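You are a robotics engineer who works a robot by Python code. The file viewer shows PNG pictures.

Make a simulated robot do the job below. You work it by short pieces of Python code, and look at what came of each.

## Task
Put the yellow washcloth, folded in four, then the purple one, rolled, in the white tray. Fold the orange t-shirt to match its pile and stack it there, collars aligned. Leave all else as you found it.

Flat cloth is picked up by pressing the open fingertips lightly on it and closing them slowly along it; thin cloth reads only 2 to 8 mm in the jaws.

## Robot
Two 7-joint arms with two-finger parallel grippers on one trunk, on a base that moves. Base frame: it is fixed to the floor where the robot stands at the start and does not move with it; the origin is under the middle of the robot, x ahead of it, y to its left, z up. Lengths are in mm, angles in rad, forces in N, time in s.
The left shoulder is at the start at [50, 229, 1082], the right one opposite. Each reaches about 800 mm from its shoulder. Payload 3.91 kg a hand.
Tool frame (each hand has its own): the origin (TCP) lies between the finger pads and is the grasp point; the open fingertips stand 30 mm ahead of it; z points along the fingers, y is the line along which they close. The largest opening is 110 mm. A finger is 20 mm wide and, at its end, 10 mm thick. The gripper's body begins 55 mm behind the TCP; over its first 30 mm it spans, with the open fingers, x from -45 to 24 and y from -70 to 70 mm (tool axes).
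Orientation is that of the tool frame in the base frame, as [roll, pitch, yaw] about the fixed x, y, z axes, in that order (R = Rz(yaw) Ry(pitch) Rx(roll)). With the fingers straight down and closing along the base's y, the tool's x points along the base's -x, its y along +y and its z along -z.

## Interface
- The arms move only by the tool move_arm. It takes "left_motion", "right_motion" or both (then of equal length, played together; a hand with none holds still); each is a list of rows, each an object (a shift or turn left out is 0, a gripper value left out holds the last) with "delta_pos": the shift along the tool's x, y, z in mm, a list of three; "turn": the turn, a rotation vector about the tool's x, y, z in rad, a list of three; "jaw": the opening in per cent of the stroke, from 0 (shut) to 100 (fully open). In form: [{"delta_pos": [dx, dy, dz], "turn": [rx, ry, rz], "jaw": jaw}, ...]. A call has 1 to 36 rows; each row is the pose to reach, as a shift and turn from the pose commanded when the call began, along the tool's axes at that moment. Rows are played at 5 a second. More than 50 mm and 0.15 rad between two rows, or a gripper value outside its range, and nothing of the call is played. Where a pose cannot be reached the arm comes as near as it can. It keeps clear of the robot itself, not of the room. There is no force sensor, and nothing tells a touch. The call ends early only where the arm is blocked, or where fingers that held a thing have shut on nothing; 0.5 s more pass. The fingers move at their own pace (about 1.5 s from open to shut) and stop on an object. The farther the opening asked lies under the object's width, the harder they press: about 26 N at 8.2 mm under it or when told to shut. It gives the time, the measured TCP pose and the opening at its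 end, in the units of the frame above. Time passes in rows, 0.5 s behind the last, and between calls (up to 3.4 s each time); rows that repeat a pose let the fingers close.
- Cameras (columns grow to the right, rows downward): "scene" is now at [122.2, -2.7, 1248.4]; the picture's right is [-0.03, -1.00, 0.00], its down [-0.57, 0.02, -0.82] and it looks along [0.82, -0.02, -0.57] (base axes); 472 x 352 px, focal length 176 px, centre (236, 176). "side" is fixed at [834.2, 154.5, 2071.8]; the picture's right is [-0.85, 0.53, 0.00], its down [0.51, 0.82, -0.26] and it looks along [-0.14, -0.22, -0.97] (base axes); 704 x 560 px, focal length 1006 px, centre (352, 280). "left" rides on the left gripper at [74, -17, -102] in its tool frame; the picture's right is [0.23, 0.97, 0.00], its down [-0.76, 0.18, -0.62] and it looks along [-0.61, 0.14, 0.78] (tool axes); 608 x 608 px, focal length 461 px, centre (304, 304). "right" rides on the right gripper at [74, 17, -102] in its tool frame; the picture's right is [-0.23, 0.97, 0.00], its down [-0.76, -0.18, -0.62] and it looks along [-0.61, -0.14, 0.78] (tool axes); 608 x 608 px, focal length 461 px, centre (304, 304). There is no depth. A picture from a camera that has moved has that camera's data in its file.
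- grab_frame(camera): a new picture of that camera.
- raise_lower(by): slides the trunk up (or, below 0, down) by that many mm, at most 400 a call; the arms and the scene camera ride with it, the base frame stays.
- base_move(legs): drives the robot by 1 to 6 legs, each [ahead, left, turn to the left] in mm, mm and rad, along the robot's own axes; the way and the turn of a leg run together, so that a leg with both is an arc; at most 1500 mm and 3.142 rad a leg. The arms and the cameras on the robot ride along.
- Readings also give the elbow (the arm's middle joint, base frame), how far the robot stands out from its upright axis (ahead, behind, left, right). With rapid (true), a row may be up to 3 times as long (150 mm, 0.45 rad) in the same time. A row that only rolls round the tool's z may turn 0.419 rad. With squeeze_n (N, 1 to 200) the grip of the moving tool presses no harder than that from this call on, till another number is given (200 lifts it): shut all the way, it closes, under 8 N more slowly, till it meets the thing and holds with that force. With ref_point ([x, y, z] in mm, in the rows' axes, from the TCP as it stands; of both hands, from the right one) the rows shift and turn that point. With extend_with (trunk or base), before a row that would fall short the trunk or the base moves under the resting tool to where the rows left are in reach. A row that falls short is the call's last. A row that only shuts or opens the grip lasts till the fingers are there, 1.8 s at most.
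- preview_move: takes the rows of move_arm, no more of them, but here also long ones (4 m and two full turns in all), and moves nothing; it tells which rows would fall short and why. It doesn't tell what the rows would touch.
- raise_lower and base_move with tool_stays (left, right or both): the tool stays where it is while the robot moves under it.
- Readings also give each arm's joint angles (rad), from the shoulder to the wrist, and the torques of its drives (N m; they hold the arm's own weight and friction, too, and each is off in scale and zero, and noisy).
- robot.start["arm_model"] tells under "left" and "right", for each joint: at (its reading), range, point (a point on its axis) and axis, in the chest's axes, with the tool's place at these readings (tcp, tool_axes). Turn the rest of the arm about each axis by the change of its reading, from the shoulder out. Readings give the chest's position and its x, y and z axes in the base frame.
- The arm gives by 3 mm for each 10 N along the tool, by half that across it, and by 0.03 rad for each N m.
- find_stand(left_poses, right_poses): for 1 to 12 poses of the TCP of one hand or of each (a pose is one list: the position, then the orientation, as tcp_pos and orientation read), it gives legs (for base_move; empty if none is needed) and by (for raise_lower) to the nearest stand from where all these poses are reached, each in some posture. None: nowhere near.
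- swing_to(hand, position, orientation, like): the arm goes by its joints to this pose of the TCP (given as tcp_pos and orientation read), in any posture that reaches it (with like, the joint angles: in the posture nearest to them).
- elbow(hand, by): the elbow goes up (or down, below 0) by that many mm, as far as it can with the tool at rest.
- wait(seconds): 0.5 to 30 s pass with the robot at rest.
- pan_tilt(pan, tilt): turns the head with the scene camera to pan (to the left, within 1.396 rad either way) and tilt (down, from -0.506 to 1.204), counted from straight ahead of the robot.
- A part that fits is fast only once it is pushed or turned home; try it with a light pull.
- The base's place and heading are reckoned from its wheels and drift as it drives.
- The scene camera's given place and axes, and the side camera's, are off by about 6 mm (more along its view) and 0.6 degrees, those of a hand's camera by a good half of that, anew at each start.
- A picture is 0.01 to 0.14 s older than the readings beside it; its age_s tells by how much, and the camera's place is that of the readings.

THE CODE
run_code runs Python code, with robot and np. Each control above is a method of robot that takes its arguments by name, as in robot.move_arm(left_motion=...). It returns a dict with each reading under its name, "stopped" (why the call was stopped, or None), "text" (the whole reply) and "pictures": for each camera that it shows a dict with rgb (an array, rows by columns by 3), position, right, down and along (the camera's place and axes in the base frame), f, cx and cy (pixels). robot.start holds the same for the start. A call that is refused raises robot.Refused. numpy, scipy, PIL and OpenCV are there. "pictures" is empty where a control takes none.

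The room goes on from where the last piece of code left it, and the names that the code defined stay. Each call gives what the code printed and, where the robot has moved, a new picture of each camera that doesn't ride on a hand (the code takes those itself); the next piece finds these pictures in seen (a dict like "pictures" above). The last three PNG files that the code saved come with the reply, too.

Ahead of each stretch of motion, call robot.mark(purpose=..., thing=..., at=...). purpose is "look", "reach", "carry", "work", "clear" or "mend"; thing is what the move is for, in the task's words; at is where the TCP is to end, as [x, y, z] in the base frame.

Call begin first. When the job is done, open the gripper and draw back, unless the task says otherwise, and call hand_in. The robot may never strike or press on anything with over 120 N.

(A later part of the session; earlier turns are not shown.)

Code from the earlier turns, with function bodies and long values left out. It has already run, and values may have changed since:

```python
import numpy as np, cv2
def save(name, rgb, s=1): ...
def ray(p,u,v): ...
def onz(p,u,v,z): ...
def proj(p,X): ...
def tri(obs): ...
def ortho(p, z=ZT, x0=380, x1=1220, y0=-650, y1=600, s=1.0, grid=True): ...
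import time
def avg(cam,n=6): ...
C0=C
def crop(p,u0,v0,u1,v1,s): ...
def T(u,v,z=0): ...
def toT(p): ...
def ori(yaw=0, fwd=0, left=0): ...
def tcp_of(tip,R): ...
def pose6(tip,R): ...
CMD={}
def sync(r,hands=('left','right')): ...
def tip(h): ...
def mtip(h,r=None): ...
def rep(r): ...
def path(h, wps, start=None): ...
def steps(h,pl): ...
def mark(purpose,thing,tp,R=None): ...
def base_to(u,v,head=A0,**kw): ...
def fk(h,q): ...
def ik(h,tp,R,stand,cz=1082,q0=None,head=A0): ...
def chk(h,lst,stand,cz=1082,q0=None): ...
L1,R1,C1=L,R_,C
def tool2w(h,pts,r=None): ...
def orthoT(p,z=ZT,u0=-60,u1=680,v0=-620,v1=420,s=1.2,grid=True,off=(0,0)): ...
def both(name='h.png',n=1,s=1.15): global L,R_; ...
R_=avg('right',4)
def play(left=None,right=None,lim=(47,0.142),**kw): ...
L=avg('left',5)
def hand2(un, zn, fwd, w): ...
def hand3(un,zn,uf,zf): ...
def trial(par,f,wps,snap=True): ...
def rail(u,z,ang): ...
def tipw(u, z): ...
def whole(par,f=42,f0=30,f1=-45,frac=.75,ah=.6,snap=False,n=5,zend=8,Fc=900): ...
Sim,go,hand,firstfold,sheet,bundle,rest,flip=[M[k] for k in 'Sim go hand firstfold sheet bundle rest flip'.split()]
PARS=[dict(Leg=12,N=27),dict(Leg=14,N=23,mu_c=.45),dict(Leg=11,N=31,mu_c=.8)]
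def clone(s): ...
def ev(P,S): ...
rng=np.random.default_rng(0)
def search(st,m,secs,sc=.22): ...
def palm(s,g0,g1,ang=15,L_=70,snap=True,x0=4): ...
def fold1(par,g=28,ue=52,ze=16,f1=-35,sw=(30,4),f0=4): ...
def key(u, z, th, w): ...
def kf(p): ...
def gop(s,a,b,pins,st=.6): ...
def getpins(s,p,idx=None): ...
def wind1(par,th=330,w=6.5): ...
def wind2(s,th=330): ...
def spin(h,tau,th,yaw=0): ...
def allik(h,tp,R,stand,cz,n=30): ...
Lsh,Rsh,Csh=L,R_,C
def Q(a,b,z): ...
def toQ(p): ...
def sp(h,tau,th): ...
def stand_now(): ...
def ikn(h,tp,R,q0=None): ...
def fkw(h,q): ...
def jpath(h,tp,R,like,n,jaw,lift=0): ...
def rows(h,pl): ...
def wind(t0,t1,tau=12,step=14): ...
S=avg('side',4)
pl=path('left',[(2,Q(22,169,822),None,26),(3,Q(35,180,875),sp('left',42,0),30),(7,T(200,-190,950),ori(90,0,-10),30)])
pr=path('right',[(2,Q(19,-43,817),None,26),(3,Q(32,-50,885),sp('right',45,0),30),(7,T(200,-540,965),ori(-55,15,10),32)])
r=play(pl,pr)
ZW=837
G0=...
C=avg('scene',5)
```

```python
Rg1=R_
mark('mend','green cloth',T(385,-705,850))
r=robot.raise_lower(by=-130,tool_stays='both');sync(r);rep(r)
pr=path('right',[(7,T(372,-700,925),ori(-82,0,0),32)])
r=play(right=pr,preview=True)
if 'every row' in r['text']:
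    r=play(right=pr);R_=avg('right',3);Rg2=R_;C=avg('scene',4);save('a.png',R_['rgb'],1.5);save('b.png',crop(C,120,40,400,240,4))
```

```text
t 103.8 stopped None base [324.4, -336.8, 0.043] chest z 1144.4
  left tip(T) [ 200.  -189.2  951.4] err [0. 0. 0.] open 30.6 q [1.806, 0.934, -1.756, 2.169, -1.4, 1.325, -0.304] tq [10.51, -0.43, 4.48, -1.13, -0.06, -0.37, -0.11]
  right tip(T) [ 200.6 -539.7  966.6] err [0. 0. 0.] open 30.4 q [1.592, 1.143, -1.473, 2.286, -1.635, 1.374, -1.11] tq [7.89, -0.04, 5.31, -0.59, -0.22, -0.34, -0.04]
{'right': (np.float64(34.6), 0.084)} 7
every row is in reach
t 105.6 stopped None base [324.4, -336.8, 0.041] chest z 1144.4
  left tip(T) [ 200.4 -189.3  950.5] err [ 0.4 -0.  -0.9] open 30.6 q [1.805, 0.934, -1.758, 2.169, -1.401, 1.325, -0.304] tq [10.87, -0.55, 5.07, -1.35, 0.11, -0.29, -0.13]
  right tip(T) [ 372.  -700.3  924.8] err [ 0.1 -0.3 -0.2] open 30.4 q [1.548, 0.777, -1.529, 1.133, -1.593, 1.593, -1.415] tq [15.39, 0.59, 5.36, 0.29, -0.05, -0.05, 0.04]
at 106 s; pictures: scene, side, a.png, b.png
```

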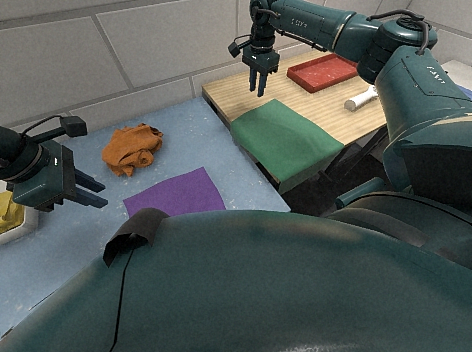

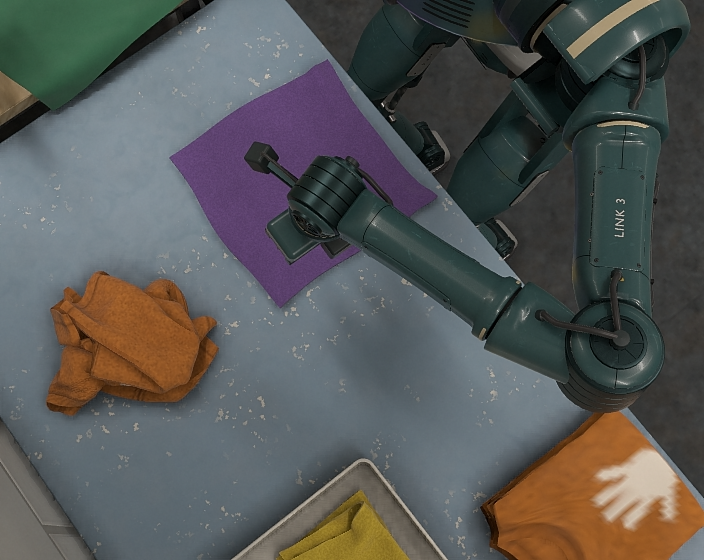

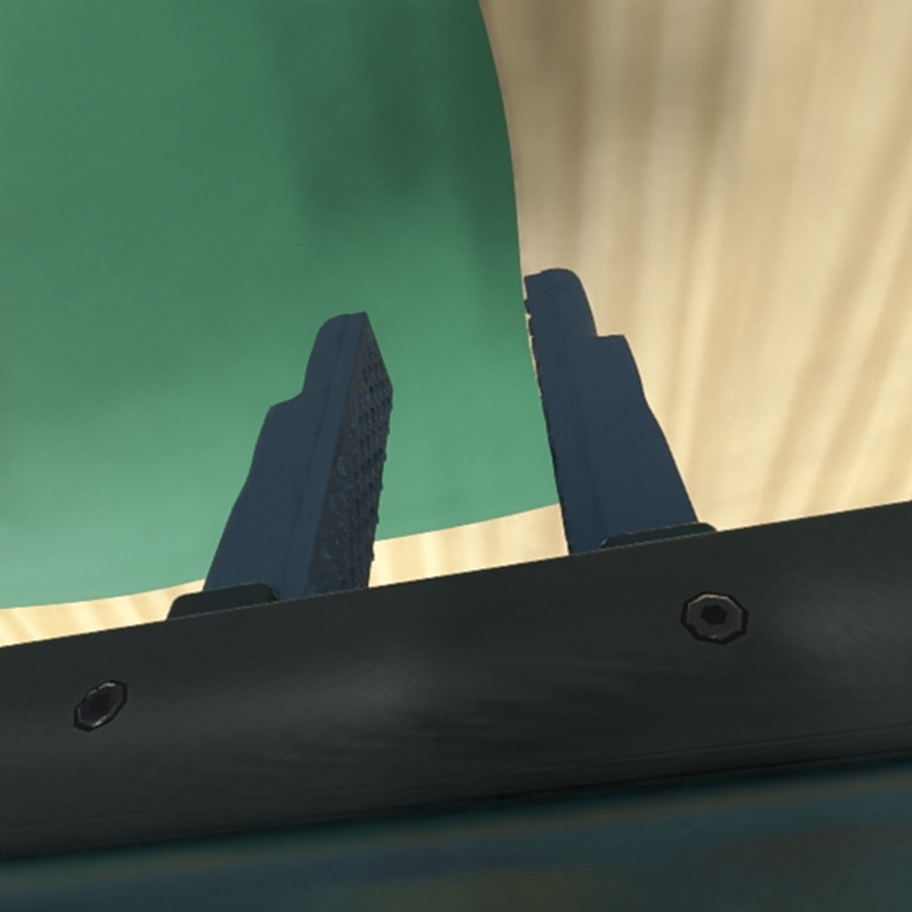

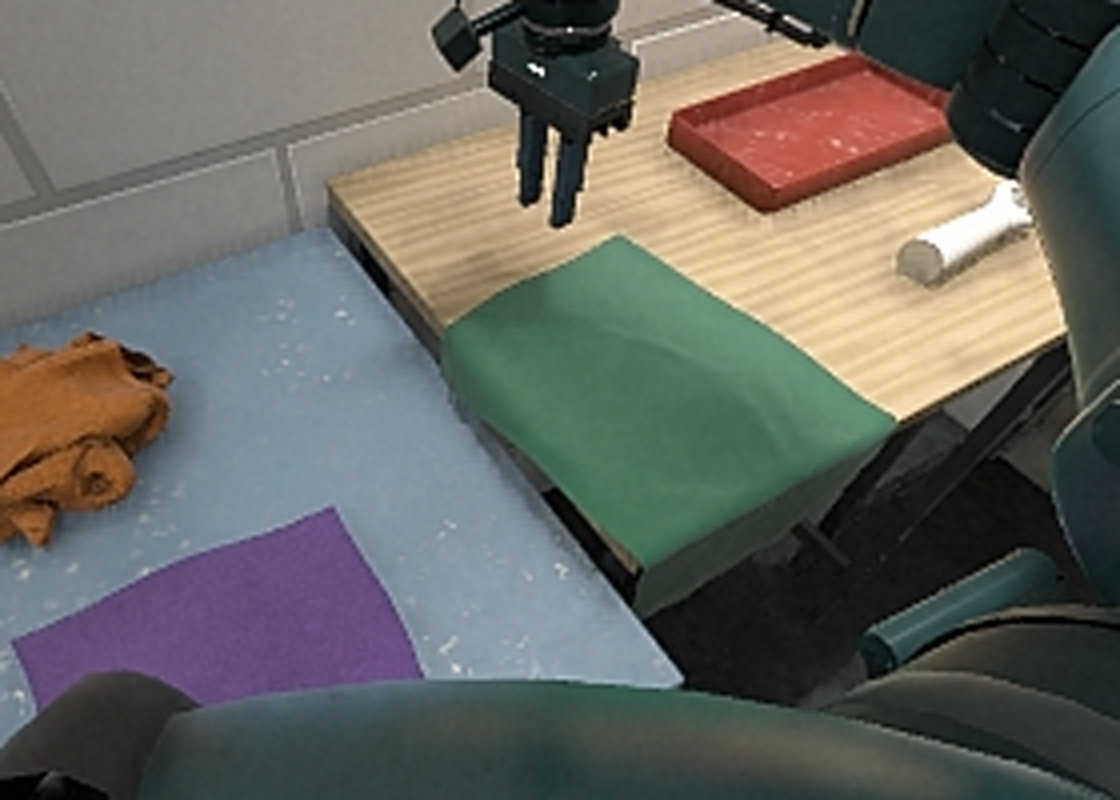

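```python
X,e=tri([(Rg2,562/1.5,503/1.5),(C,120+619/4,40+235/4)]);print('FR',toT(X),e)
X,e=tri([(C0,941/3,394/3),(C,120+328/4,40+184/4),(Csh,250+93/4,170+82/4)]);print('wood far corner',toT(X),e)
for z in (845,855,865):
    print(z,toT(onz(Rg2,562/1.5,503/1.5,z)),toT(onz(C,120+619/4,40+235/4,z)),'edge',toT(onz(Rg2,512/1.5,150/1.5,z)),toT(onz(Rg2,480/1.5,1,z)))
    print('   old',[toT(onz(Csh,a,b,z))[:2] for a,b in [(250+342/4,170+535/4),(250+680/4,170+495/4),(250+157/4,170+132/4),(340.5,199)]])
```

```text
FR [ 403.9 -814.5  847. ] [array([ 0.1, -4.9]), array([ 0.6, -0.6])]
wood far corner [ 651.2 -593.3  839. ] [array([0.6, 0.8]), array([-1. , -0.9]), array([-0. , -0.1])]
845 [ 404.1 -820.3  845. ] [ 404.2 -812.3  845. ] edge [ 388.9 -680.8  845. ] [ 382.1 -644.   845. ]
   old [array([ 123.8, -636.6]), array([ 125.8, -905.2]), array([ 543.4, -643.3]), array([ 548.5, -907.1])]
855 [ 402.9 -811.1  855. ] [ 392.9 -801.8  855. ] edge [ 388.4 -678.1  855. ] [ 381.9 -643.1  855. ]
   old [array([ 120.7, -631.4]), array([ 122.7, -895.6]), array([ 533.3, -638. ]), array([ 538.3, -897.4])]
865 [ 401.7 -801.8  865. ] [ 381.6 -791.3  865. ] edge [ 387.9 -675.5  865. ] [ 381.8 -642.2  865. ]
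   old [array([ 117.7, -626.3]), array([ 119.7, -886. ]), array([ 523.3, -632.8]), array([ 528.2, -887.8])]
at 106 s; pictures: none, as the robot has not moved
```

```python
def touch(h,target,zmin,step=3,thr=2.0,n0=4):
    r=play(**{h:path(h,[(n0,target)])},quiet=True);z=target[2]
    while True:
        e=(mtip(h)-tip(h))[2];print('z %.1f err %.1f'%(z,e))
        if e>thr or z-step<zmin: break
        z-=step;p=tip(h).copy();p[2]=z;r=play(**{h:[(p,CMD[h][1],CMD[h][2])]},quiet=True)
    rep(r)
touch('right',T(368,-692,846),830,step=4,n0=5)
R_=avg('right',1);save('a.png',R_['rgb'],1.2)
```

```text
z 846.0 err 1.2
z 842.0 err 5.0
t 107.4 stopped None base [324.4, -336.8, 0.041] chest z 1146.0
  left tip(T) [ 199.5 -189.   950.7] err [-0.6  0.2 -0.7] open 30.6 q [1.801, 0.934, -1.759, 2.169, -1.405, 1.321, -0.304] tq [10.64, -0.67, 4.75, -1.06, -0.03, -0.3, -0.09]
  right tip(T) [ 368.3 -692.6  847. ] err [ 0.4 -0.6  5. ] open 30.2 q [1.422, 0.766, -1.58, 1.14, -1.625, 1.422, -1.395] tq [10.38, -0.27, 3.62, -0.16, 0.09, -0.3, 0.01]
at 107 s; pictures: scene, side, a.png
```

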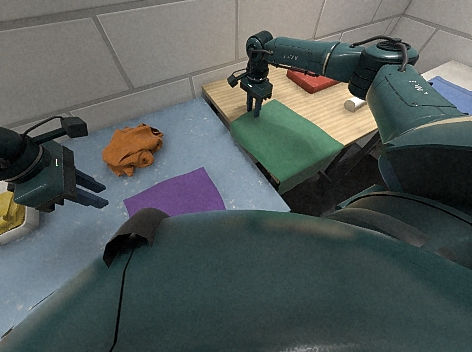

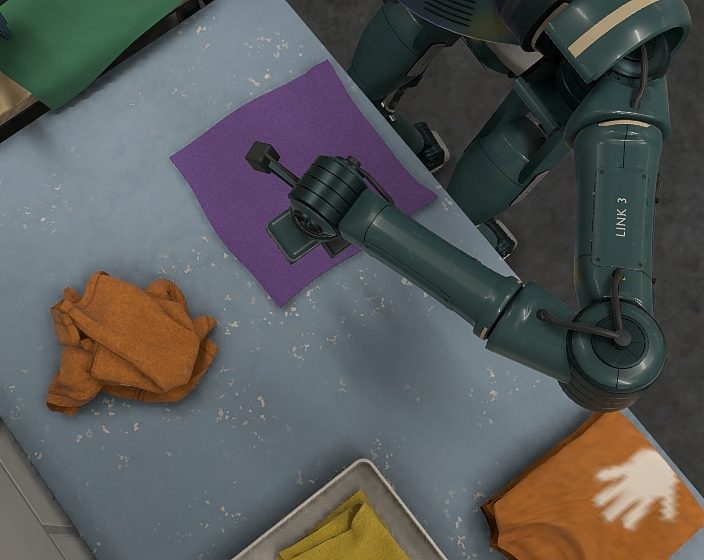

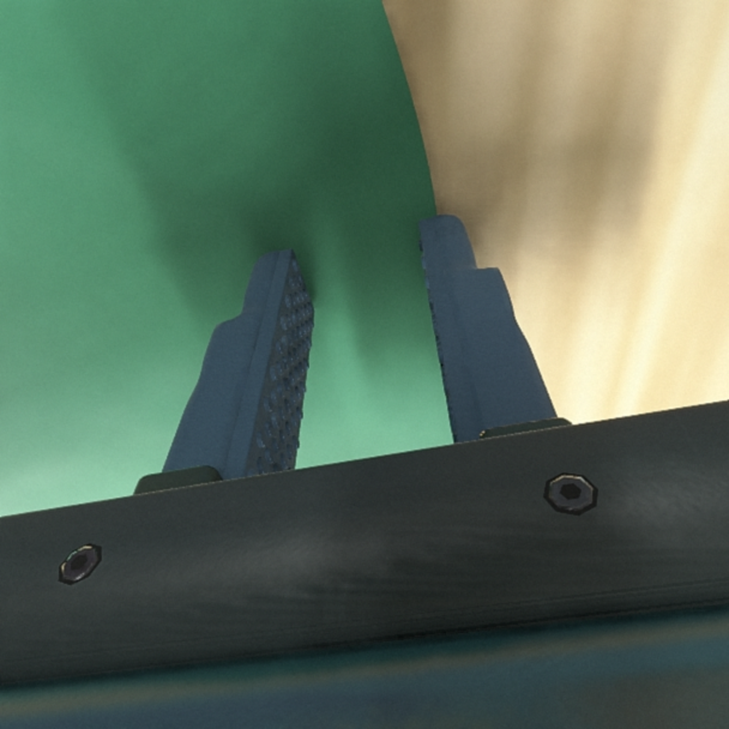

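```python
r=play(right=path('right',[(7,T(366,-692,844),None,3),(2,None,None,0)]))
if r['right_opening']>1:
    mark('mend','green cloth',T(527,-783,858),ori(-90,45,0))
    pr=path('right',[(2,T(374,-697,858)),(7,T(470,-765,866),ori(-89,32,0)),(5,T(527,-784,860),ori(-90,45,0))])
    r=play(right=pr,preview=True)
    if 'every row' in r['text']: r=play(right=pr)
R_=avg('right',1);save('a.png',R_['rgb'],1.2);C=avg('scene',5)
save('c.png',np.hstack([orthoT(Csh,845,-20,680,-1050,-500,1.2),orthoT(C,845,-20,680,-1050,-500,1.2)]))
```

```text
t 110.3 stopped None base [324.4, -336.8, 0.043] chest z 1145.9
  left tip(T) [ 200.  -189.2  950.8] err [-0.  -0.  -0.6] open 30.6 q [1.801, 0.932, -1.759, 2.168, -1.405, 1.321, -0.304] tq [10.88, -0.7, 4.91, -1.11, 0.03, -0.26, -0.09]
  right tip(T) [ 367.1 -692.1  847.2] err [1.1 0.  3.2] open 6.8 q [1.422, 0.77, -1.578, 1.147, -1.621, 1.426, -1.389] tq [11.62, 0.78, 3.77, -0.08, -0.04, 0.08, -0.04]
{'right': (np.float64(18.5), 0.082)} 14
every row is in reach
t 113.6 stopped None base [324.4, -336.8, 0.041] chest z 1145.9
  left tip(T) [ 200.4 -189.6  950.7] err [ 0.4 -0.3 -0.7] open 30.6 q [1.801, 0.932, -1.759, 2.168, -1.405, 1.323, -0.304] tq [10.85, -0.74, 4.85, -1.3, 0.04, -0.28, -0.09]
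  right tip(T) [ 526.7 -784.7  860.2] err [-0.2 -0.7  0.2] open 6.5 q [1.255, 0.74, -1.388, 0.791, -1.689, 0.599, -1.604] tq [15.55, 2.58, 4.54, 1.07, -0.05, -0.7, 0.03]
at 114 s; pictures: scene, side, a.png, c.png
```

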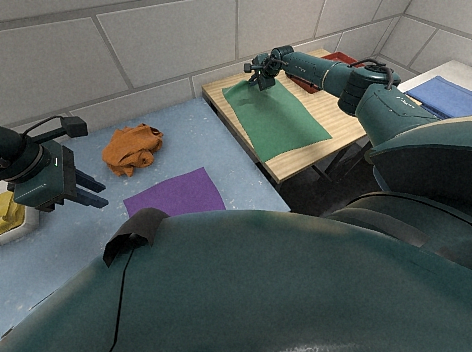

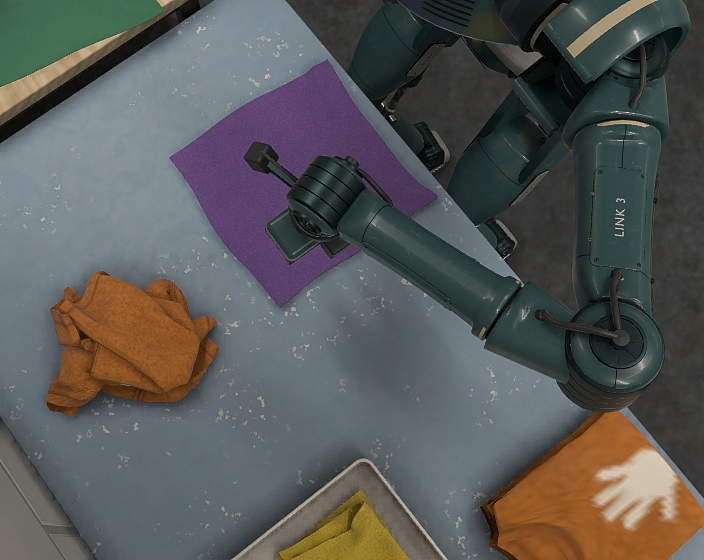

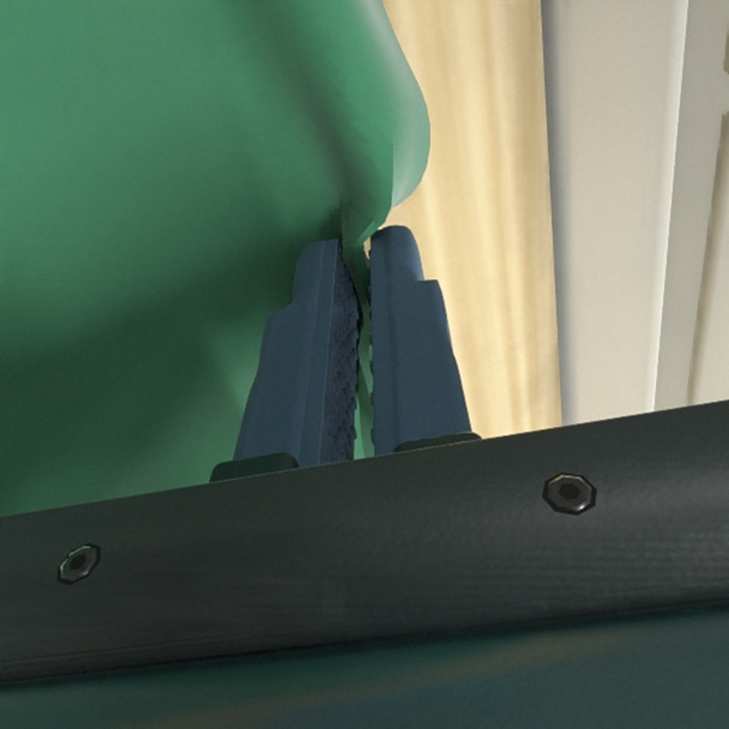

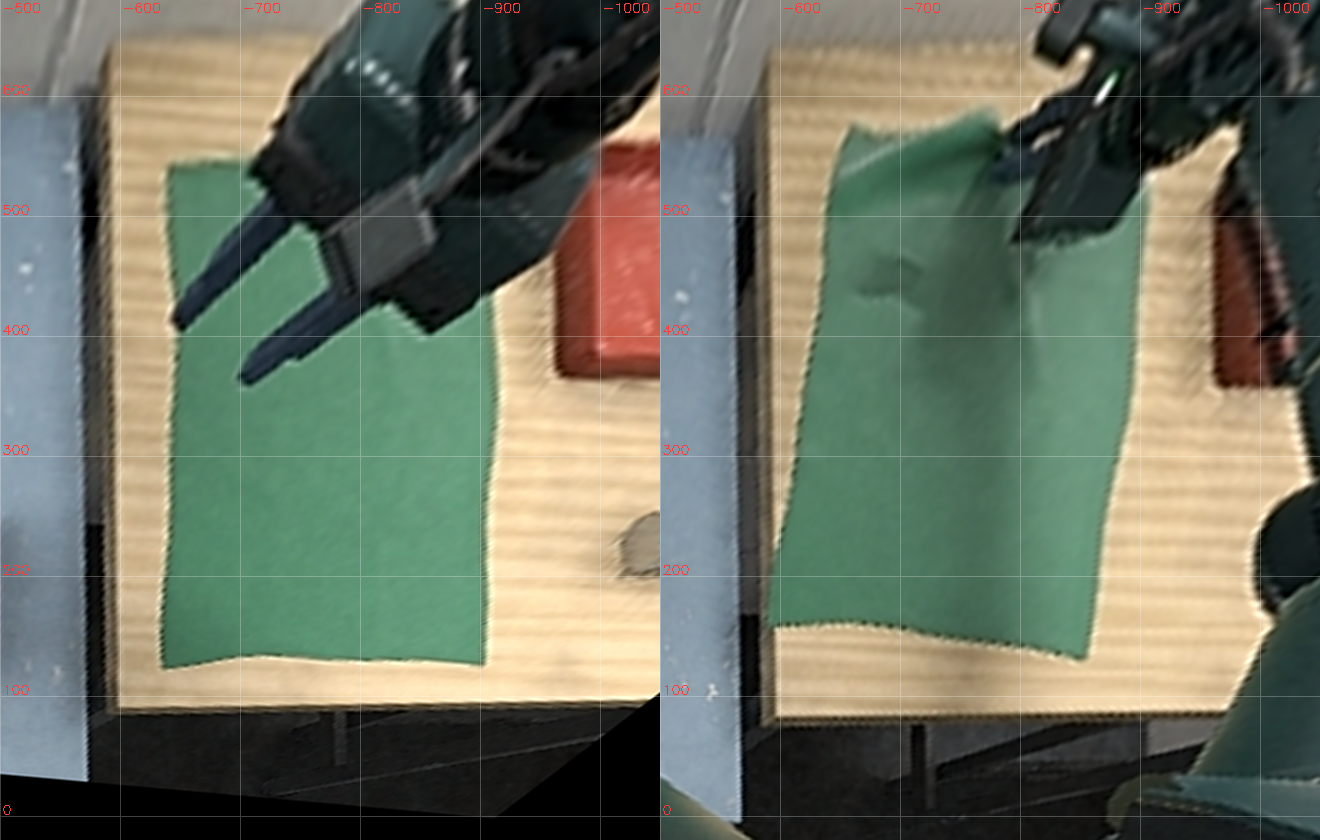

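```python
mark('mend','green cloth',T(175,-835,850))
pr=path('right',[(3,T(526,-784,867),None,28),(3,T(492,-785,910),ori(-90,40,0),30),(9,T(230,-815,925),ori(-95,0,0),50)])
r=play(right=pr);R_=avg('right',2);C=avg('scene',5)
save('c.png',np.hstack([orthoT(Csh,845,-20,680,-1050,-500,1.2),orthoT(C,845,-20,680,-1050,-500,1.2)]))
save('a.png',orthoT(R_,847,80,400,-950,-650,2))
```

```text
t 117.1 stopped None base [324.4, -336.8, 0.043] chest z 1145.6
  left tip(T) [ 200.5 -189.4  950.6] err [ 0.5 -0.1 -0.8] open 30.6 q [1.801, 0.932, -1.759, 2.168, -1.405, 1.323, -0.304] tq [11.12, -0.56, 4.84, -0.89, 0.0, -0.25, -0.04]
  right tip(T) [ 230.1 -815.3  925.5] err [ 0.1 -0.3  0.5] open 49.9 q [1.506, 1.339, -1.494, 1.593, -1.587, 1.58, -1.288] tq [8.69, 0.19, 6.29, -0.14, 0.2, 0.12, -0.04]
at 117 s; pictures: scene, side, c.png, a.png
```

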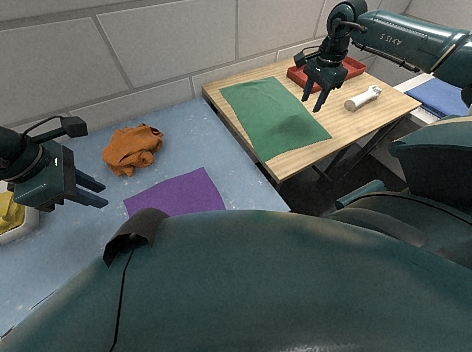

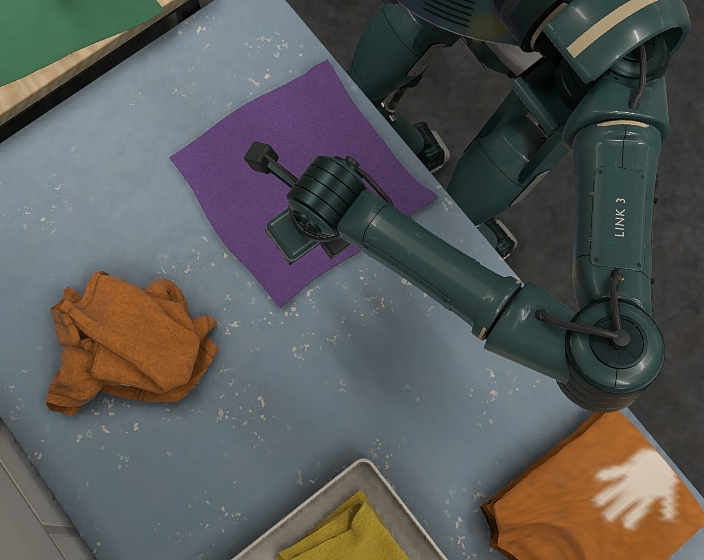

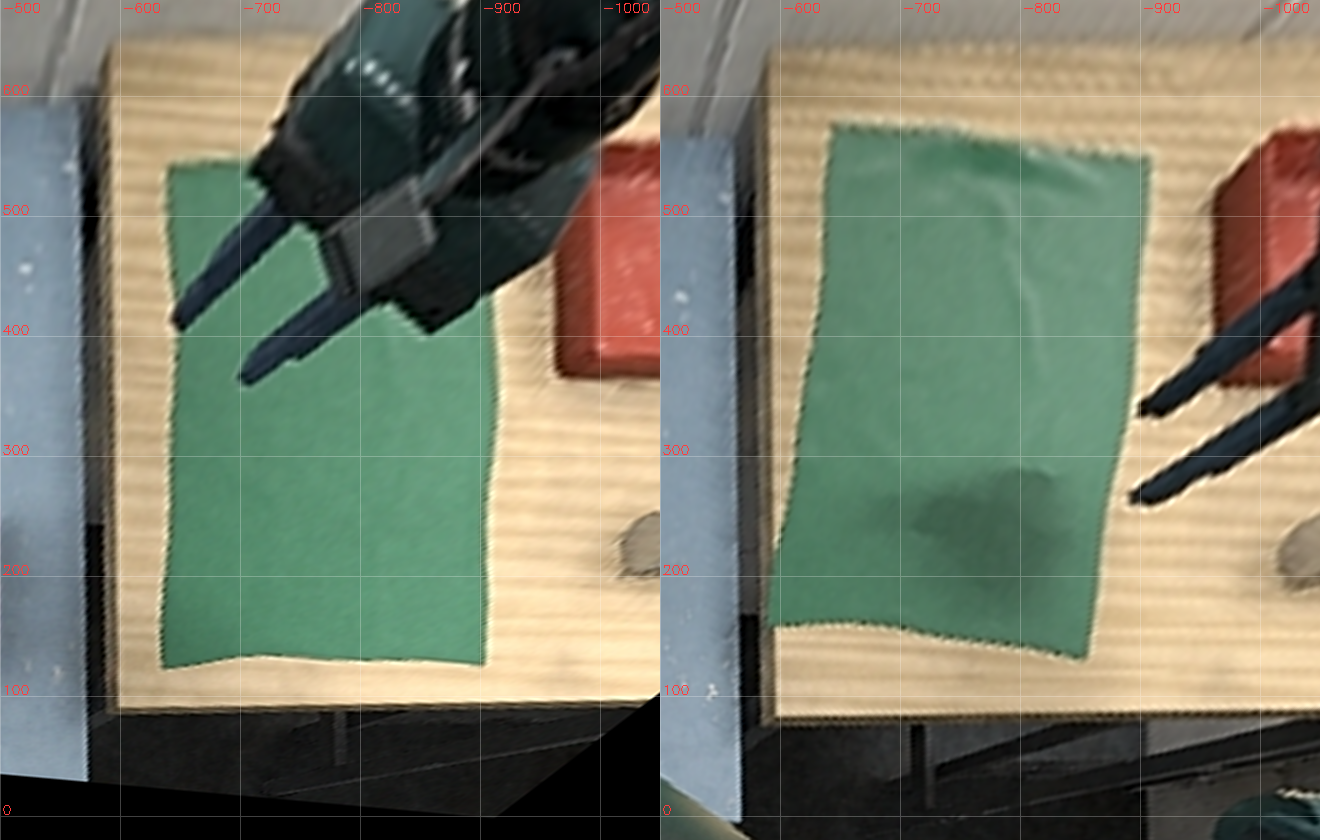

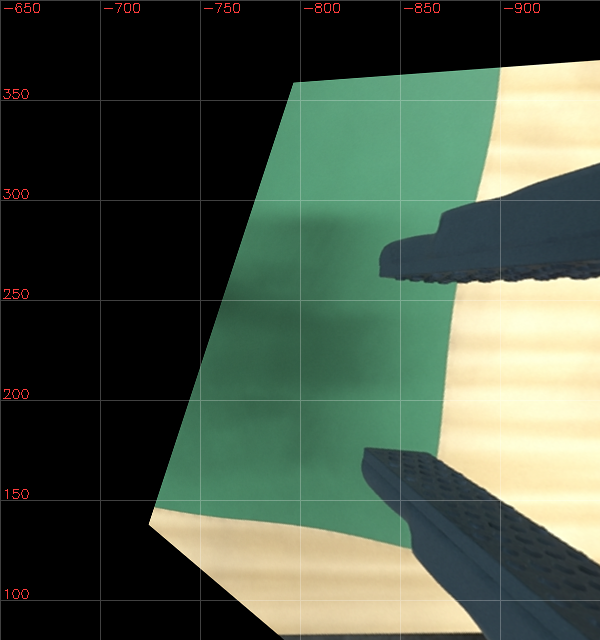

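```python
pr=path('right',[(4,T(188,-835,856),ori(-96,0,0)),(2,T(188,-835,845.5))])
r=play(right=pr)
pr=path('right',[(6,T(172,-875,845.5),ori(-90,0,0))])
r=play(right=pr)
mark('clear','green cloth',T(230,-420,950))
pr=path('right',[(2,T(172,-873,880)),(4,T(195,-750,950),ori(-90,0,3),40),(8,T(215,-420,950),ori(-92,0,8),30)])
r=play(right=pr);C=avg('scene',5)
save('c.png',np.hstack([orthoT(Csh,845,-20,680,-1050,-500,1.2),orthoT(C,845,-20,680,-1050,-500,1.2)]))
```

```text
t 118.6 stopped None base [324.4, -336.8, 0.041] chest z 1145.8
  left tip(T) [ 200.1 -189.1  950.8] err [ 0.   0.1 -0.6] open 30.6 q [1.803, 0.932, -1.759, 2.168, -1.405, 1.323, -0.304] tq [10.63, -0.66, 4.75, -1.01, -0.05, -0.34, -0.1]
  right tip(T) [ 188.1 -835.8  848.6] err [ 0.2 -0.8  3.1] open 49.8 q [1.342, 1.45, -1.562, 1.658, -1.623, 1.354, -1.309] tq [5.16, 1.1, 4.46, -0.33, 0.05, -0.12, -0.04]
t 120.2 stopped None base [324.4, -336.8, 0.043] chest z 1145.6
  left tip(T) [ 200.2 -189.1  950.6] err [ 0.1  0.2 -0.8] open 30.6 q [1.803, 0.932, -1.759, 2.168, -1.405, 1.323, -0.304] tq [11.11, -0.53, 4.78, -1.17, 0.01, -0.26, -0.09]
  right tip(T) [ 173.  -874.1  848.7] err [0.9 1.  3.2] open 49.8 q [1.325, 1.501, -1.552, 1.585, -1.592, 1.34, -1.543] tq [4.5, 3.6, 4.28, -1.01, -0.3, 0.15, -0.06]
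t 123.7 stopped None base [324.4, -336.8, 0.041] chest z 1145.6
  left tip(T) [ 200.4 -189.5  950.8] err [ 0.4 -0.2 -0.6] open 30.6 q [1.806, 0.932, -1.763, 2.168, -1.403, 1.319, -0.305] tq [10.66, 0.06, 4.71, -1.11, 0.01, -0.33, -0.13]
  right tip(T) [ 214.6 -419.9  949.1] err [-0.4  0.1 -0.9] open 31.6 q [1.567, 0.618, -1.496, 1.967, -1.51, 1.511, -0.246] tq [12.93, 0.4, 6.38, 0.05, 0.14, -0.1, -0.02]
at 124 s; pictures: scene, side, c.png
```

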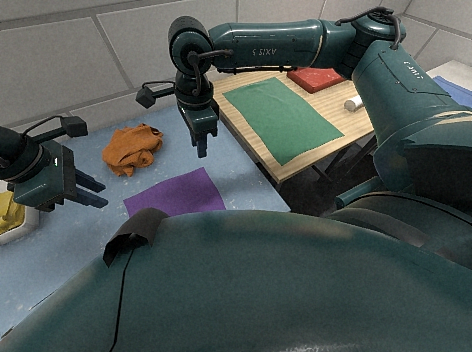

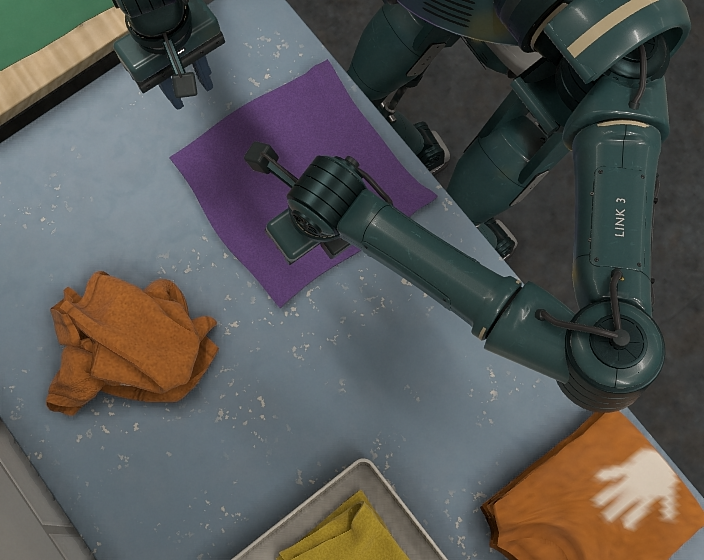

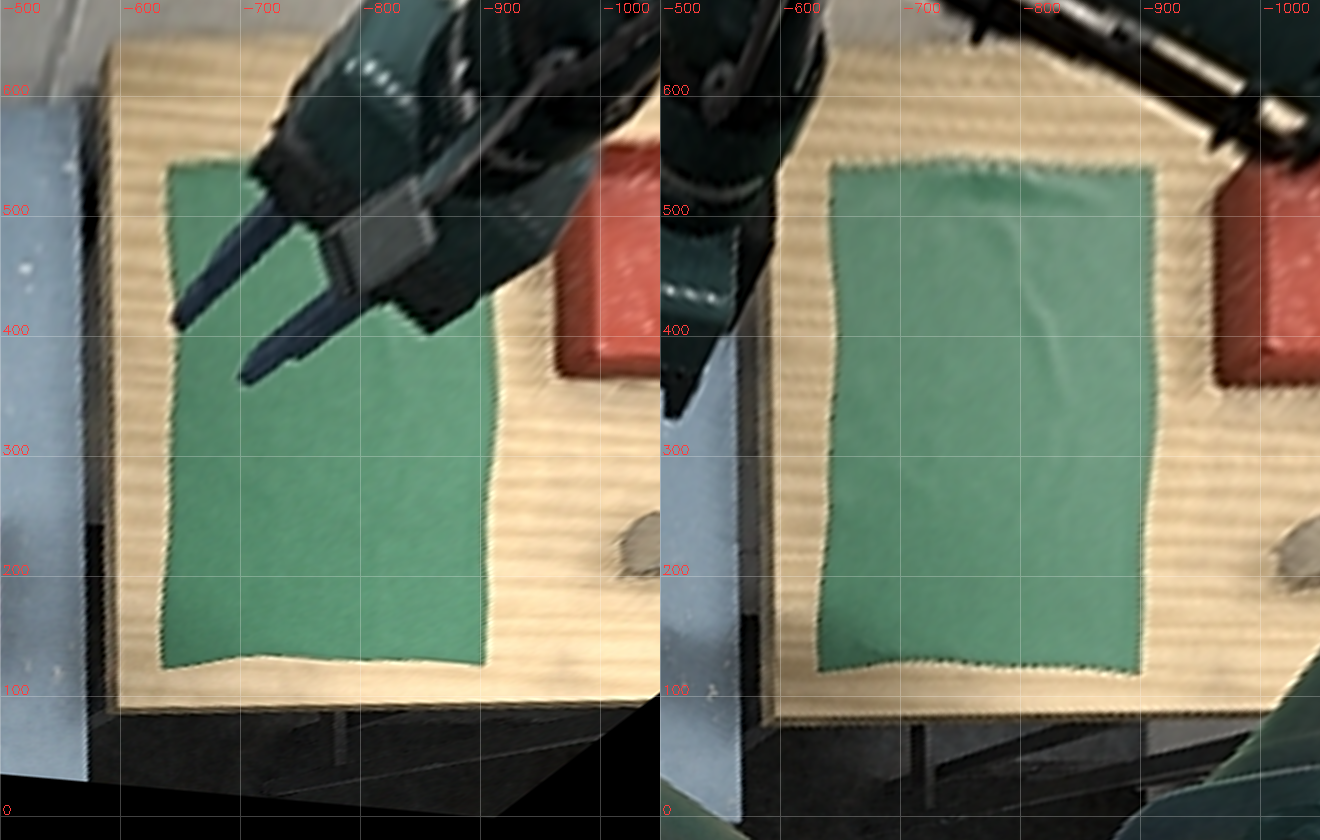

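```python
def hf(p):
    a=np.radians(p[2]);return np.array(p[:2]),np.array([[np.cos(a),np.sin(a)],[-np.sin(a),np.cos(a)]])
def goh(s,a,b,pins,st=.8):
    a=np.array(a,float);b=np.array(b,float);n=max(1,int((np.hypot(*(b-a)[:2])+abs(np.radians(b[2]-a[2]))*16)/st))
    for i in range(1,n+1):
        p=a+(b-a)*i/n;c,Mx=hf(p);s.step(hand(*p),pin=[(j,c+q@Mx) for j,q in pins])
    return b
def G1start(par,F):
    s=Sim(**par);k=int(round(F/s.l));l=s.l   # flap nodes 0..k, apex k+1, foot k+2
    x=np.zeros((s.N,2));H=60
    for i in range(k+1): x[i]=[1.8+(k-i)*.8,H-(k-i)*l]
    x[k+1]=[0,H+l*.98];x[k+2]=[-1.8,H]
    for i in range(k+3,s.N):
        p=x[i-1]
        if p[1]>1.5+l*2.2: x[i]=p+[0,-l]
        else:
            dz=min(p[1]-1.5,l*.6);x[i]=p+[np.sqrt(l*l-dz*dz),-dz]
    s.x=x;p=np.array([0,H+1,0,6.8]);c,Mx=hf(p);pins=[(j,(x[j]-c)@Mx.T) for j in (k,k+1,k+2)]
    for i in range(150): s.step(hand(*p),pin=[(j,c+q@Mx) for j,q in pins])
    return s,p,pins,k*l
def G1(par,F,du0=-14,du1=22,z1=22,f1=-35,op=22,snap=True):
    s,p,pins,Fr=G1start(par,F)
    p=goh(s,p,(du0-8,Fr+6,-5,6.8),pins);s.snap('F%d'%Fr)
    p=goh(s,p,(du0-8+du1,z1,f1,6.8),pins);s.snap()
    p=go(s,p,p+[0,6,10,op]);s.snap('open')
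    p=go(s,p,p+[12,25,0,0]);rest(s);a,b,h=bundle(s);s.snap('W%d h%d'%(b-a,h));return s
fr=[]
for par in PARS:
    for F in (31,42): fr+=G1(par,F).frames
save('a.png',sheet(fr))
```

```text
at 124 s; pictures: a.png
```

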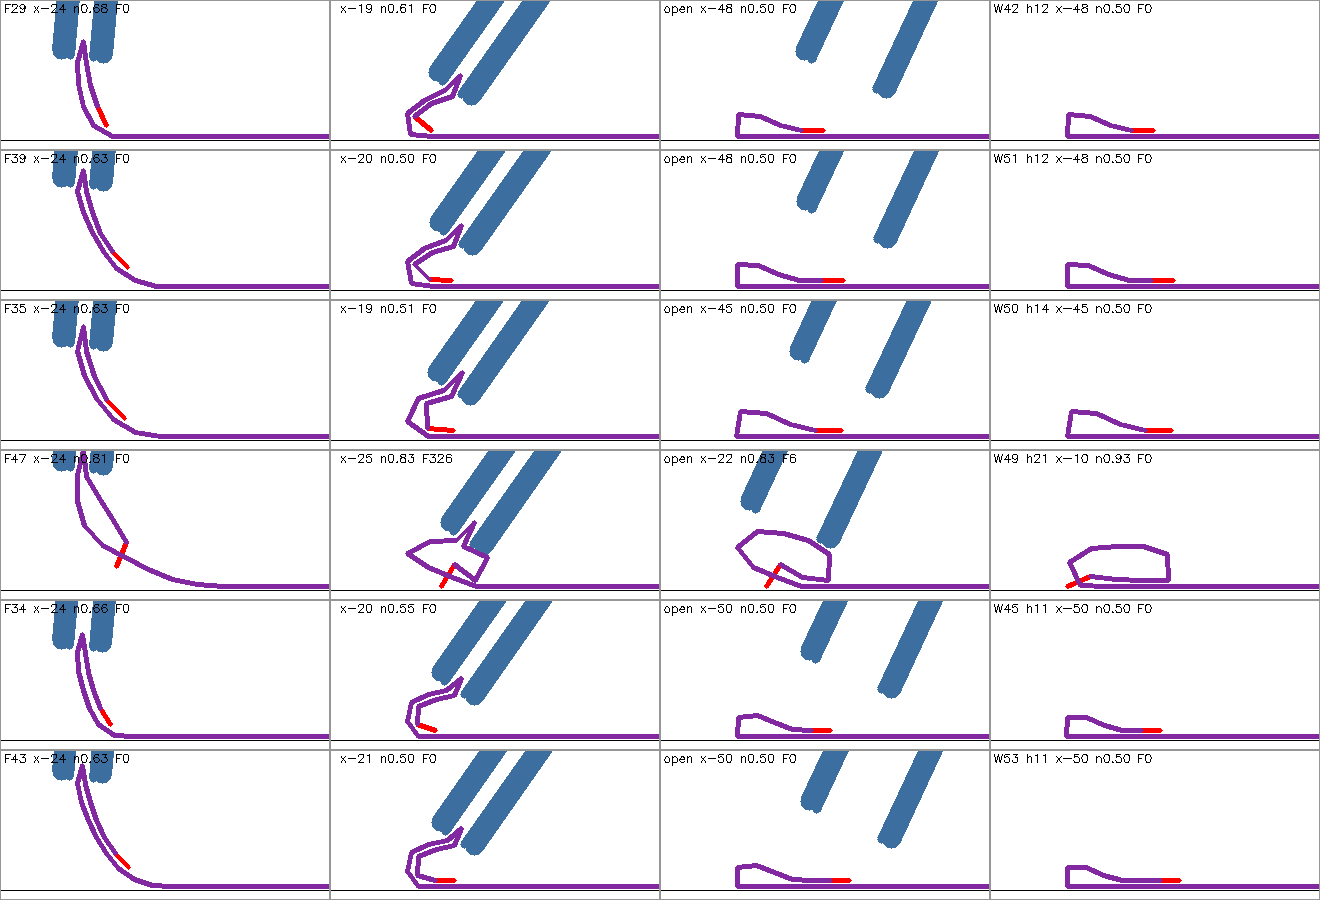

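```python
PARS4=PARS+[dict(Leg=13,N=25,mu_c=.55,mu_t=.4)]
ST={F:[G1start(par,F) for par in PARS4] for F in (31,)}
for F in ST: print([round(t[3]) for t in ST[F]],[round(t[0].turns(),2) for t in ST[F]])
def G1(t,P,snap=False):
    s0,p,pins,Fr=t;s=clone(s0);ua,za,fa,ub,zb,fb,uc,op=P
    p=goh(s,p,(ua,Fr+za,fa,6.8),pins,1.1)
    if snap:s.snap('F%d'%Fr)
    p=goh(s,p,(ua+ub,zb,fb,6.8),pins,1.)
    p=goh(s,p,(ua+ub+uc,zb,fb,6.8),pins,1.)
    if snap:s.snap()
    r=np.radians(-fb);p=go(s,p,p+[-op/2*np.cos(r)*.6,op/2*np.sin(r)*.8,0,op],st=.7)
    if snap:s.snap('open')
    p=go(s,p,p+[20*np.sin(r)+3,20*np.cos(r),0,0],st=1.);rest(s);a,b,h=bundle(s)
    if snap:s.snap('W%d h%d'%(b-a,h))
    return s
lo1=np.array([0,0,-45,-5,14,-50,-15,8]);hi1=np.array([45,16,10,35,30,0,5,26]);A=[]
t0=time.time();np.set_printoptions(precision=1)
while time.time()-t0<220:
    if len(A)<20:x=lo1+(hi1-lo1)*rng.random(8)
    else:
        E=np.array([t[1] for t in A[:6]]);x=np.clip(E.mean(0)+(.7*E.std(0)+.07*(hi1-lo1))*rng.standard_normal(8),lo1,hi1)
    o=[G1(t,x) for t in ST[31]];sc=[(1 if .85<s.turns()<1.2 else 0)-.01*(bundle(s)[1]-bundle(s)[0]) for s in o]
    A.append((np.mean(sc),x,o));A.sort(key=lambda t:-t[0])
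print(len(A))
for v,x,o in A[:12]:print('%.2f'%v,x,[(round(s.turns(),2).item(),int(bundle(s)[1]-bundle(s)[0]),int(bundle(s)[2])) for s in o])
fr=[]
for t in ST[31]: fr+=G1(t,A[0][1],True).frames
save('a.png',sheet(fr))
```

```text
[30, 35, 35, 32] [np.float64(0.75), np.float64(0.73), np.float64(0.75), np.float64(0.75)]
171
0.59 [  0.    0.9 -17.8  24.4  14.4 -28.7  -7.4  16.6] [(1.0, 41, 18), (1.0, 39, 20), (1.0, 41, 16), (1.0, 43, 19)]
0.59 [  0.    2.4 -14.9  20.8  14.4 -37.6  -2.1  17.9] [(1.0, 41, 18), (1.0, 38, 21), (1.0, 41, 16), (1.0, 43, 19)]
0.58 [  1.    0.  -17.6  21.9  15.  -43.8  -3.5  16.9] [(1.0, 41, 18), (1.0, 39, 20), (1.0, 43, 17), (1.0, 43, 19)]
0.58 [  0.    5.5  -9.5  24.3  14.  -46.   -3.7  14.3] [(1.0, 41, 18), (1.0, 39, 20), (0.99, 43, 16), (1.0, 43, 19)]
0.57 [  0.    0.  -34.   29.3  14.6 -46.3 -10.5  15.4] [(1.0, 41, 18), (1.0, 39, 20), (1.0, 46, 15), (1.0, 42, 19)]
0.57 [  0.    0.8  -2.8  27.9  14.8 -46.1  -8.5  17.7] [(1.0, 41, 18), (1.0, 39, 20), (1.0, 46, 15), (1.0, 43, 19)]
0.57 [  0.    5.8 -18.1  24.7  14.3 -32.7  -7.1  16.6] [(1.0, 41, 18), (1.0, 39, 20), (1.0, 47, 15), (1.0, 43, 19)]
0.57 [  0.5   2.2 -13.8  27.7  14.  -38.9  -8.3  17. ] [(1.0, 41, 18), (1.0, 42, 21), (1.0, 42, 17), (1.0, 43, 19)]
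0.57 [  0.    0.   -9.6  23.6  14.2 -44.7  -3.7  17.9] [(1.0, 41, 18), (1.0, 43, 22), (1.0, 42, 16), (1.0, 43, 19)]
0.57 [  0.    5.6 -16.   27.9  14.  -46.   -7.7  16.2] [(1.0, 41, 18), (1.0, 39, 20), (1.0, 46, 16), (1.0, 43, 19)]
0.57 [  0.2   0.  -22.8  28.3  14.6 -40.9  -8.9  11.8] [(1.0, 41, 18), (1.0, 39, 20), (1.0, 46, 15), (1.0, 43, 19)]
0.57 [  0.    0.7 -27.1  26.7  16.4 -32.1  -7.5  19.6] [(1.0, 42, 18), (1.0, 39, 20), (1.0, 45, 16), (1.0, 44, 19)]
at 124 s; pictures: a.png
```

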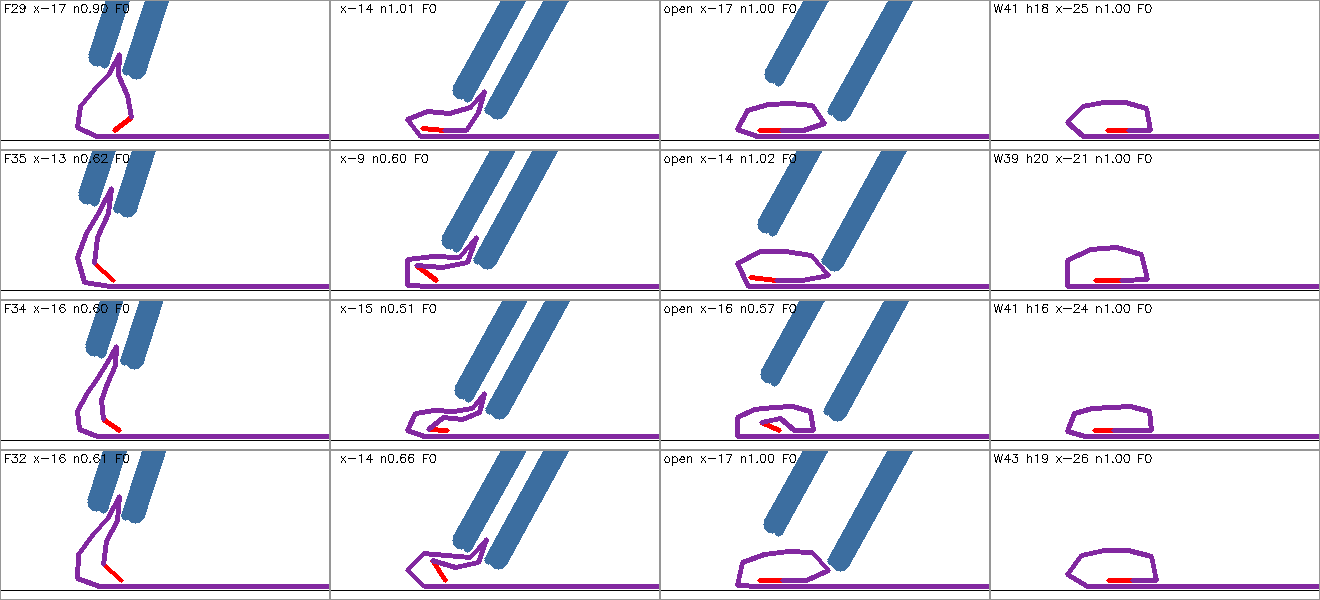

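```python
PARS5=[dict(Leg=12,N=23),dict(Leg=13,N=22,mu_c=.45),dict(Leg=11,N=32,mu_c=.8),dict(Leg=12,N=25,mu_c=.55,mu_t=.4)]
ST[24]=[G1start(par,24) for par in PARS5];print([round(t[3]) for t in ST[24]])
lo1=np.array([-8,-4,-45,5,12,-55,-12,10]);hi1=np.array([14,12,0,34,20,-15,3,26]);A2=[]
t0=time.time()
while time.time()-t0<200:
    if len(A2)<24:x=lo1+(hi1-lo1)*rng.random(8)
    else:
        E=np.array([t[1] for t in A2[:6]]);x=np.clip(E.mean(0)+(.7*E.std(0)+.07*(hi1-lo1))*rng.standard_normal(8),lo1,hi1)
    o=[G1(t,x) for t in ST[24]];sc=[(1 if .85<s.turns()<1.2 else 0)-.01*(bundle(s)[1]-bundle(s)[0]) for s in o]
    A2.append((np.mean(sc),x,o));A2.sort(key=lambda t:-t[0])
print(len(A2),np.mean([t[0]>.5 for t in A2]))
for v,x,o in A2[:10]:print('%.2f'%v,x,[(round(s.turns(),2).item(),int(bundle(s)[1]-bundle(s)[0]),int(bundle(s)[2])) for s in o])
fr=[]
for t in ST[24]: fr+=G1(t,A2[0][1],True).frames
save('a.png',sheet(fr))
```

```text
[24, 25, 25, 22]
216 0.5509259259259259
0.64 [ -7.    7.2 -22.4  13.2  16.  -52.    0.   20. ] [(1.0, 36, 17), (1.0, 36, 18), (1.0, 33, 17), (1.0, 35, 19)]
0.62 [ -4.9  12.  -15.6  14.9  14.7 -42.3  -1.4  18. ] [(1.0, 38, 16), (1.0, 37, 18), (1.0, 38, 17), (1.0, 35, 19)]
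0.62 [ -4.4  12.  -22.2  16.4  14.8 -49.7  -3.   13.5] [(1.0, 37, 16), (1.0, 39, 17), (1.0, 38, 17), (1.0, 36, 19)]
0.62 [ -6.4  10.6   0.   21.   14.8 -55.   -4.9  18.9] [(1.0, 37, 16), (1.0, 40, 17), (1.0, 39, 17), (1.0, 35, 19)]
0.62 [ -1.9  11.9  -2.6  19.5  13.6 -47.   -7.3  18. ] [(1.0, 38, 16), (1.0, 38, 17), (1.0, 40, 17), (1.0, 36, 19)]
0.61 [ -7.5  10.8  -1.8  17.6  15.3 -44.5   1.3  16.3] [(1.0, 40, 15), (1.0, 40, 17), (1.0, 38, 17), (1.0, 35, 19)]
0.61 [ -3.4  10.  -11.1  17.4  14.4 -54.2  -3.1  14. ] [(1.0, 39, 15), (1.0, 41, 16), (1.0, 40, 17), (1.0, 35, 19)]
0.61 [ -5.5   7.4  -1.9  18.3  14.  -55.   -0.4  12. ] [(1.0, 39, 15), (1.0, 40, 17), (1.0, 39, 17), (1.0, 35, 19)]
0.61 [ -4.1  12.  -28.1  17.6  16.1 -47.3  -1.2  16.4] [(1.0, 41, 14), (1.0, 41, 16), (1.0, 38, 17), (1.0, 36, 19)]
0.61 [ -3.4  12.  -10.7  17.3  14.3 -55.   -1.   16.2] [(1.0, 40, 15), (1.0, 41, 17), (1.0, 40, 17), (1.0, 35, 19)]
at 124 s; pictures: a.png
```

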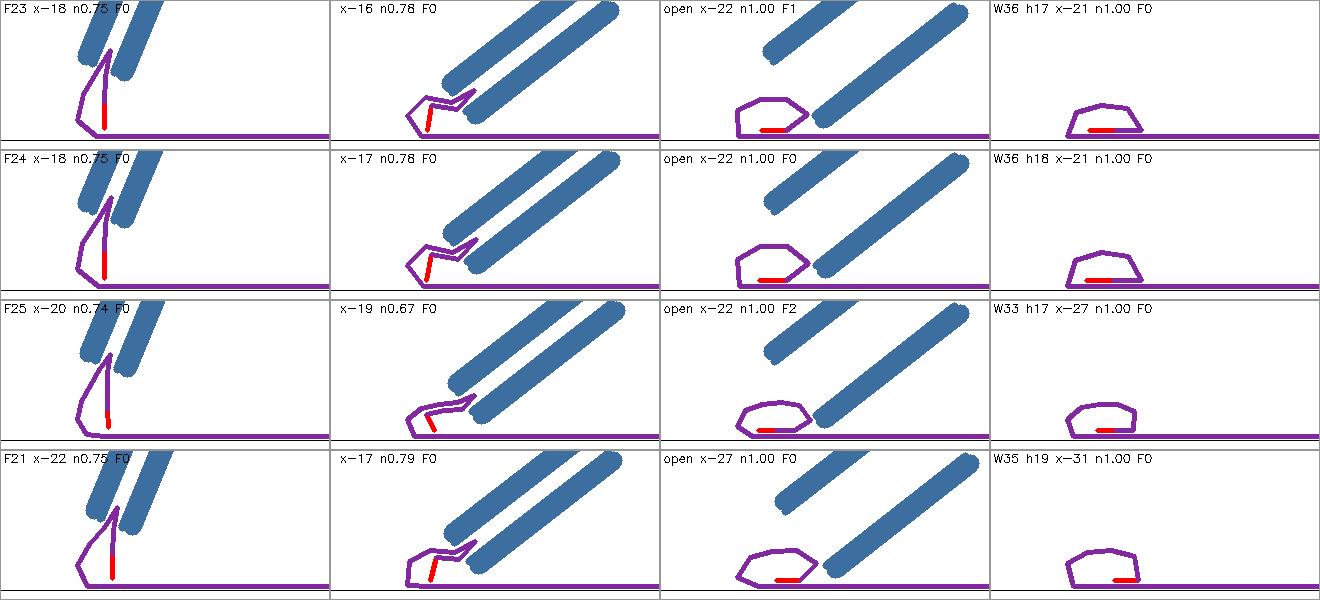

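```python
S=avg('side',3);both()
for n,(a,b) in dict(FL=(281,305),FR=(169.5,157),NR=(327,59.5),NL=(437,203)).items(): print(n,toT(onz(S,a,b,806)))
print('L cam FL',toT(onz(L,187/1.15,176/1.15,806)))
save('a.png',np.hstack([orthoT(S,806,0,330,-480,-150,2),orthoT(R_,806,0,330,-480,-150,2)]))
```

```text
FL [ 268.  -179.4  806. ]
FR [ 265.6 -435.6  806. ]
NR [  10.3 -421.8  806. ]
NL [  20.6 -165.5  806. ]
L cam FL [ 277.6 -171.2  806. ]
at 124 s; pictures: h.png, a.png
```

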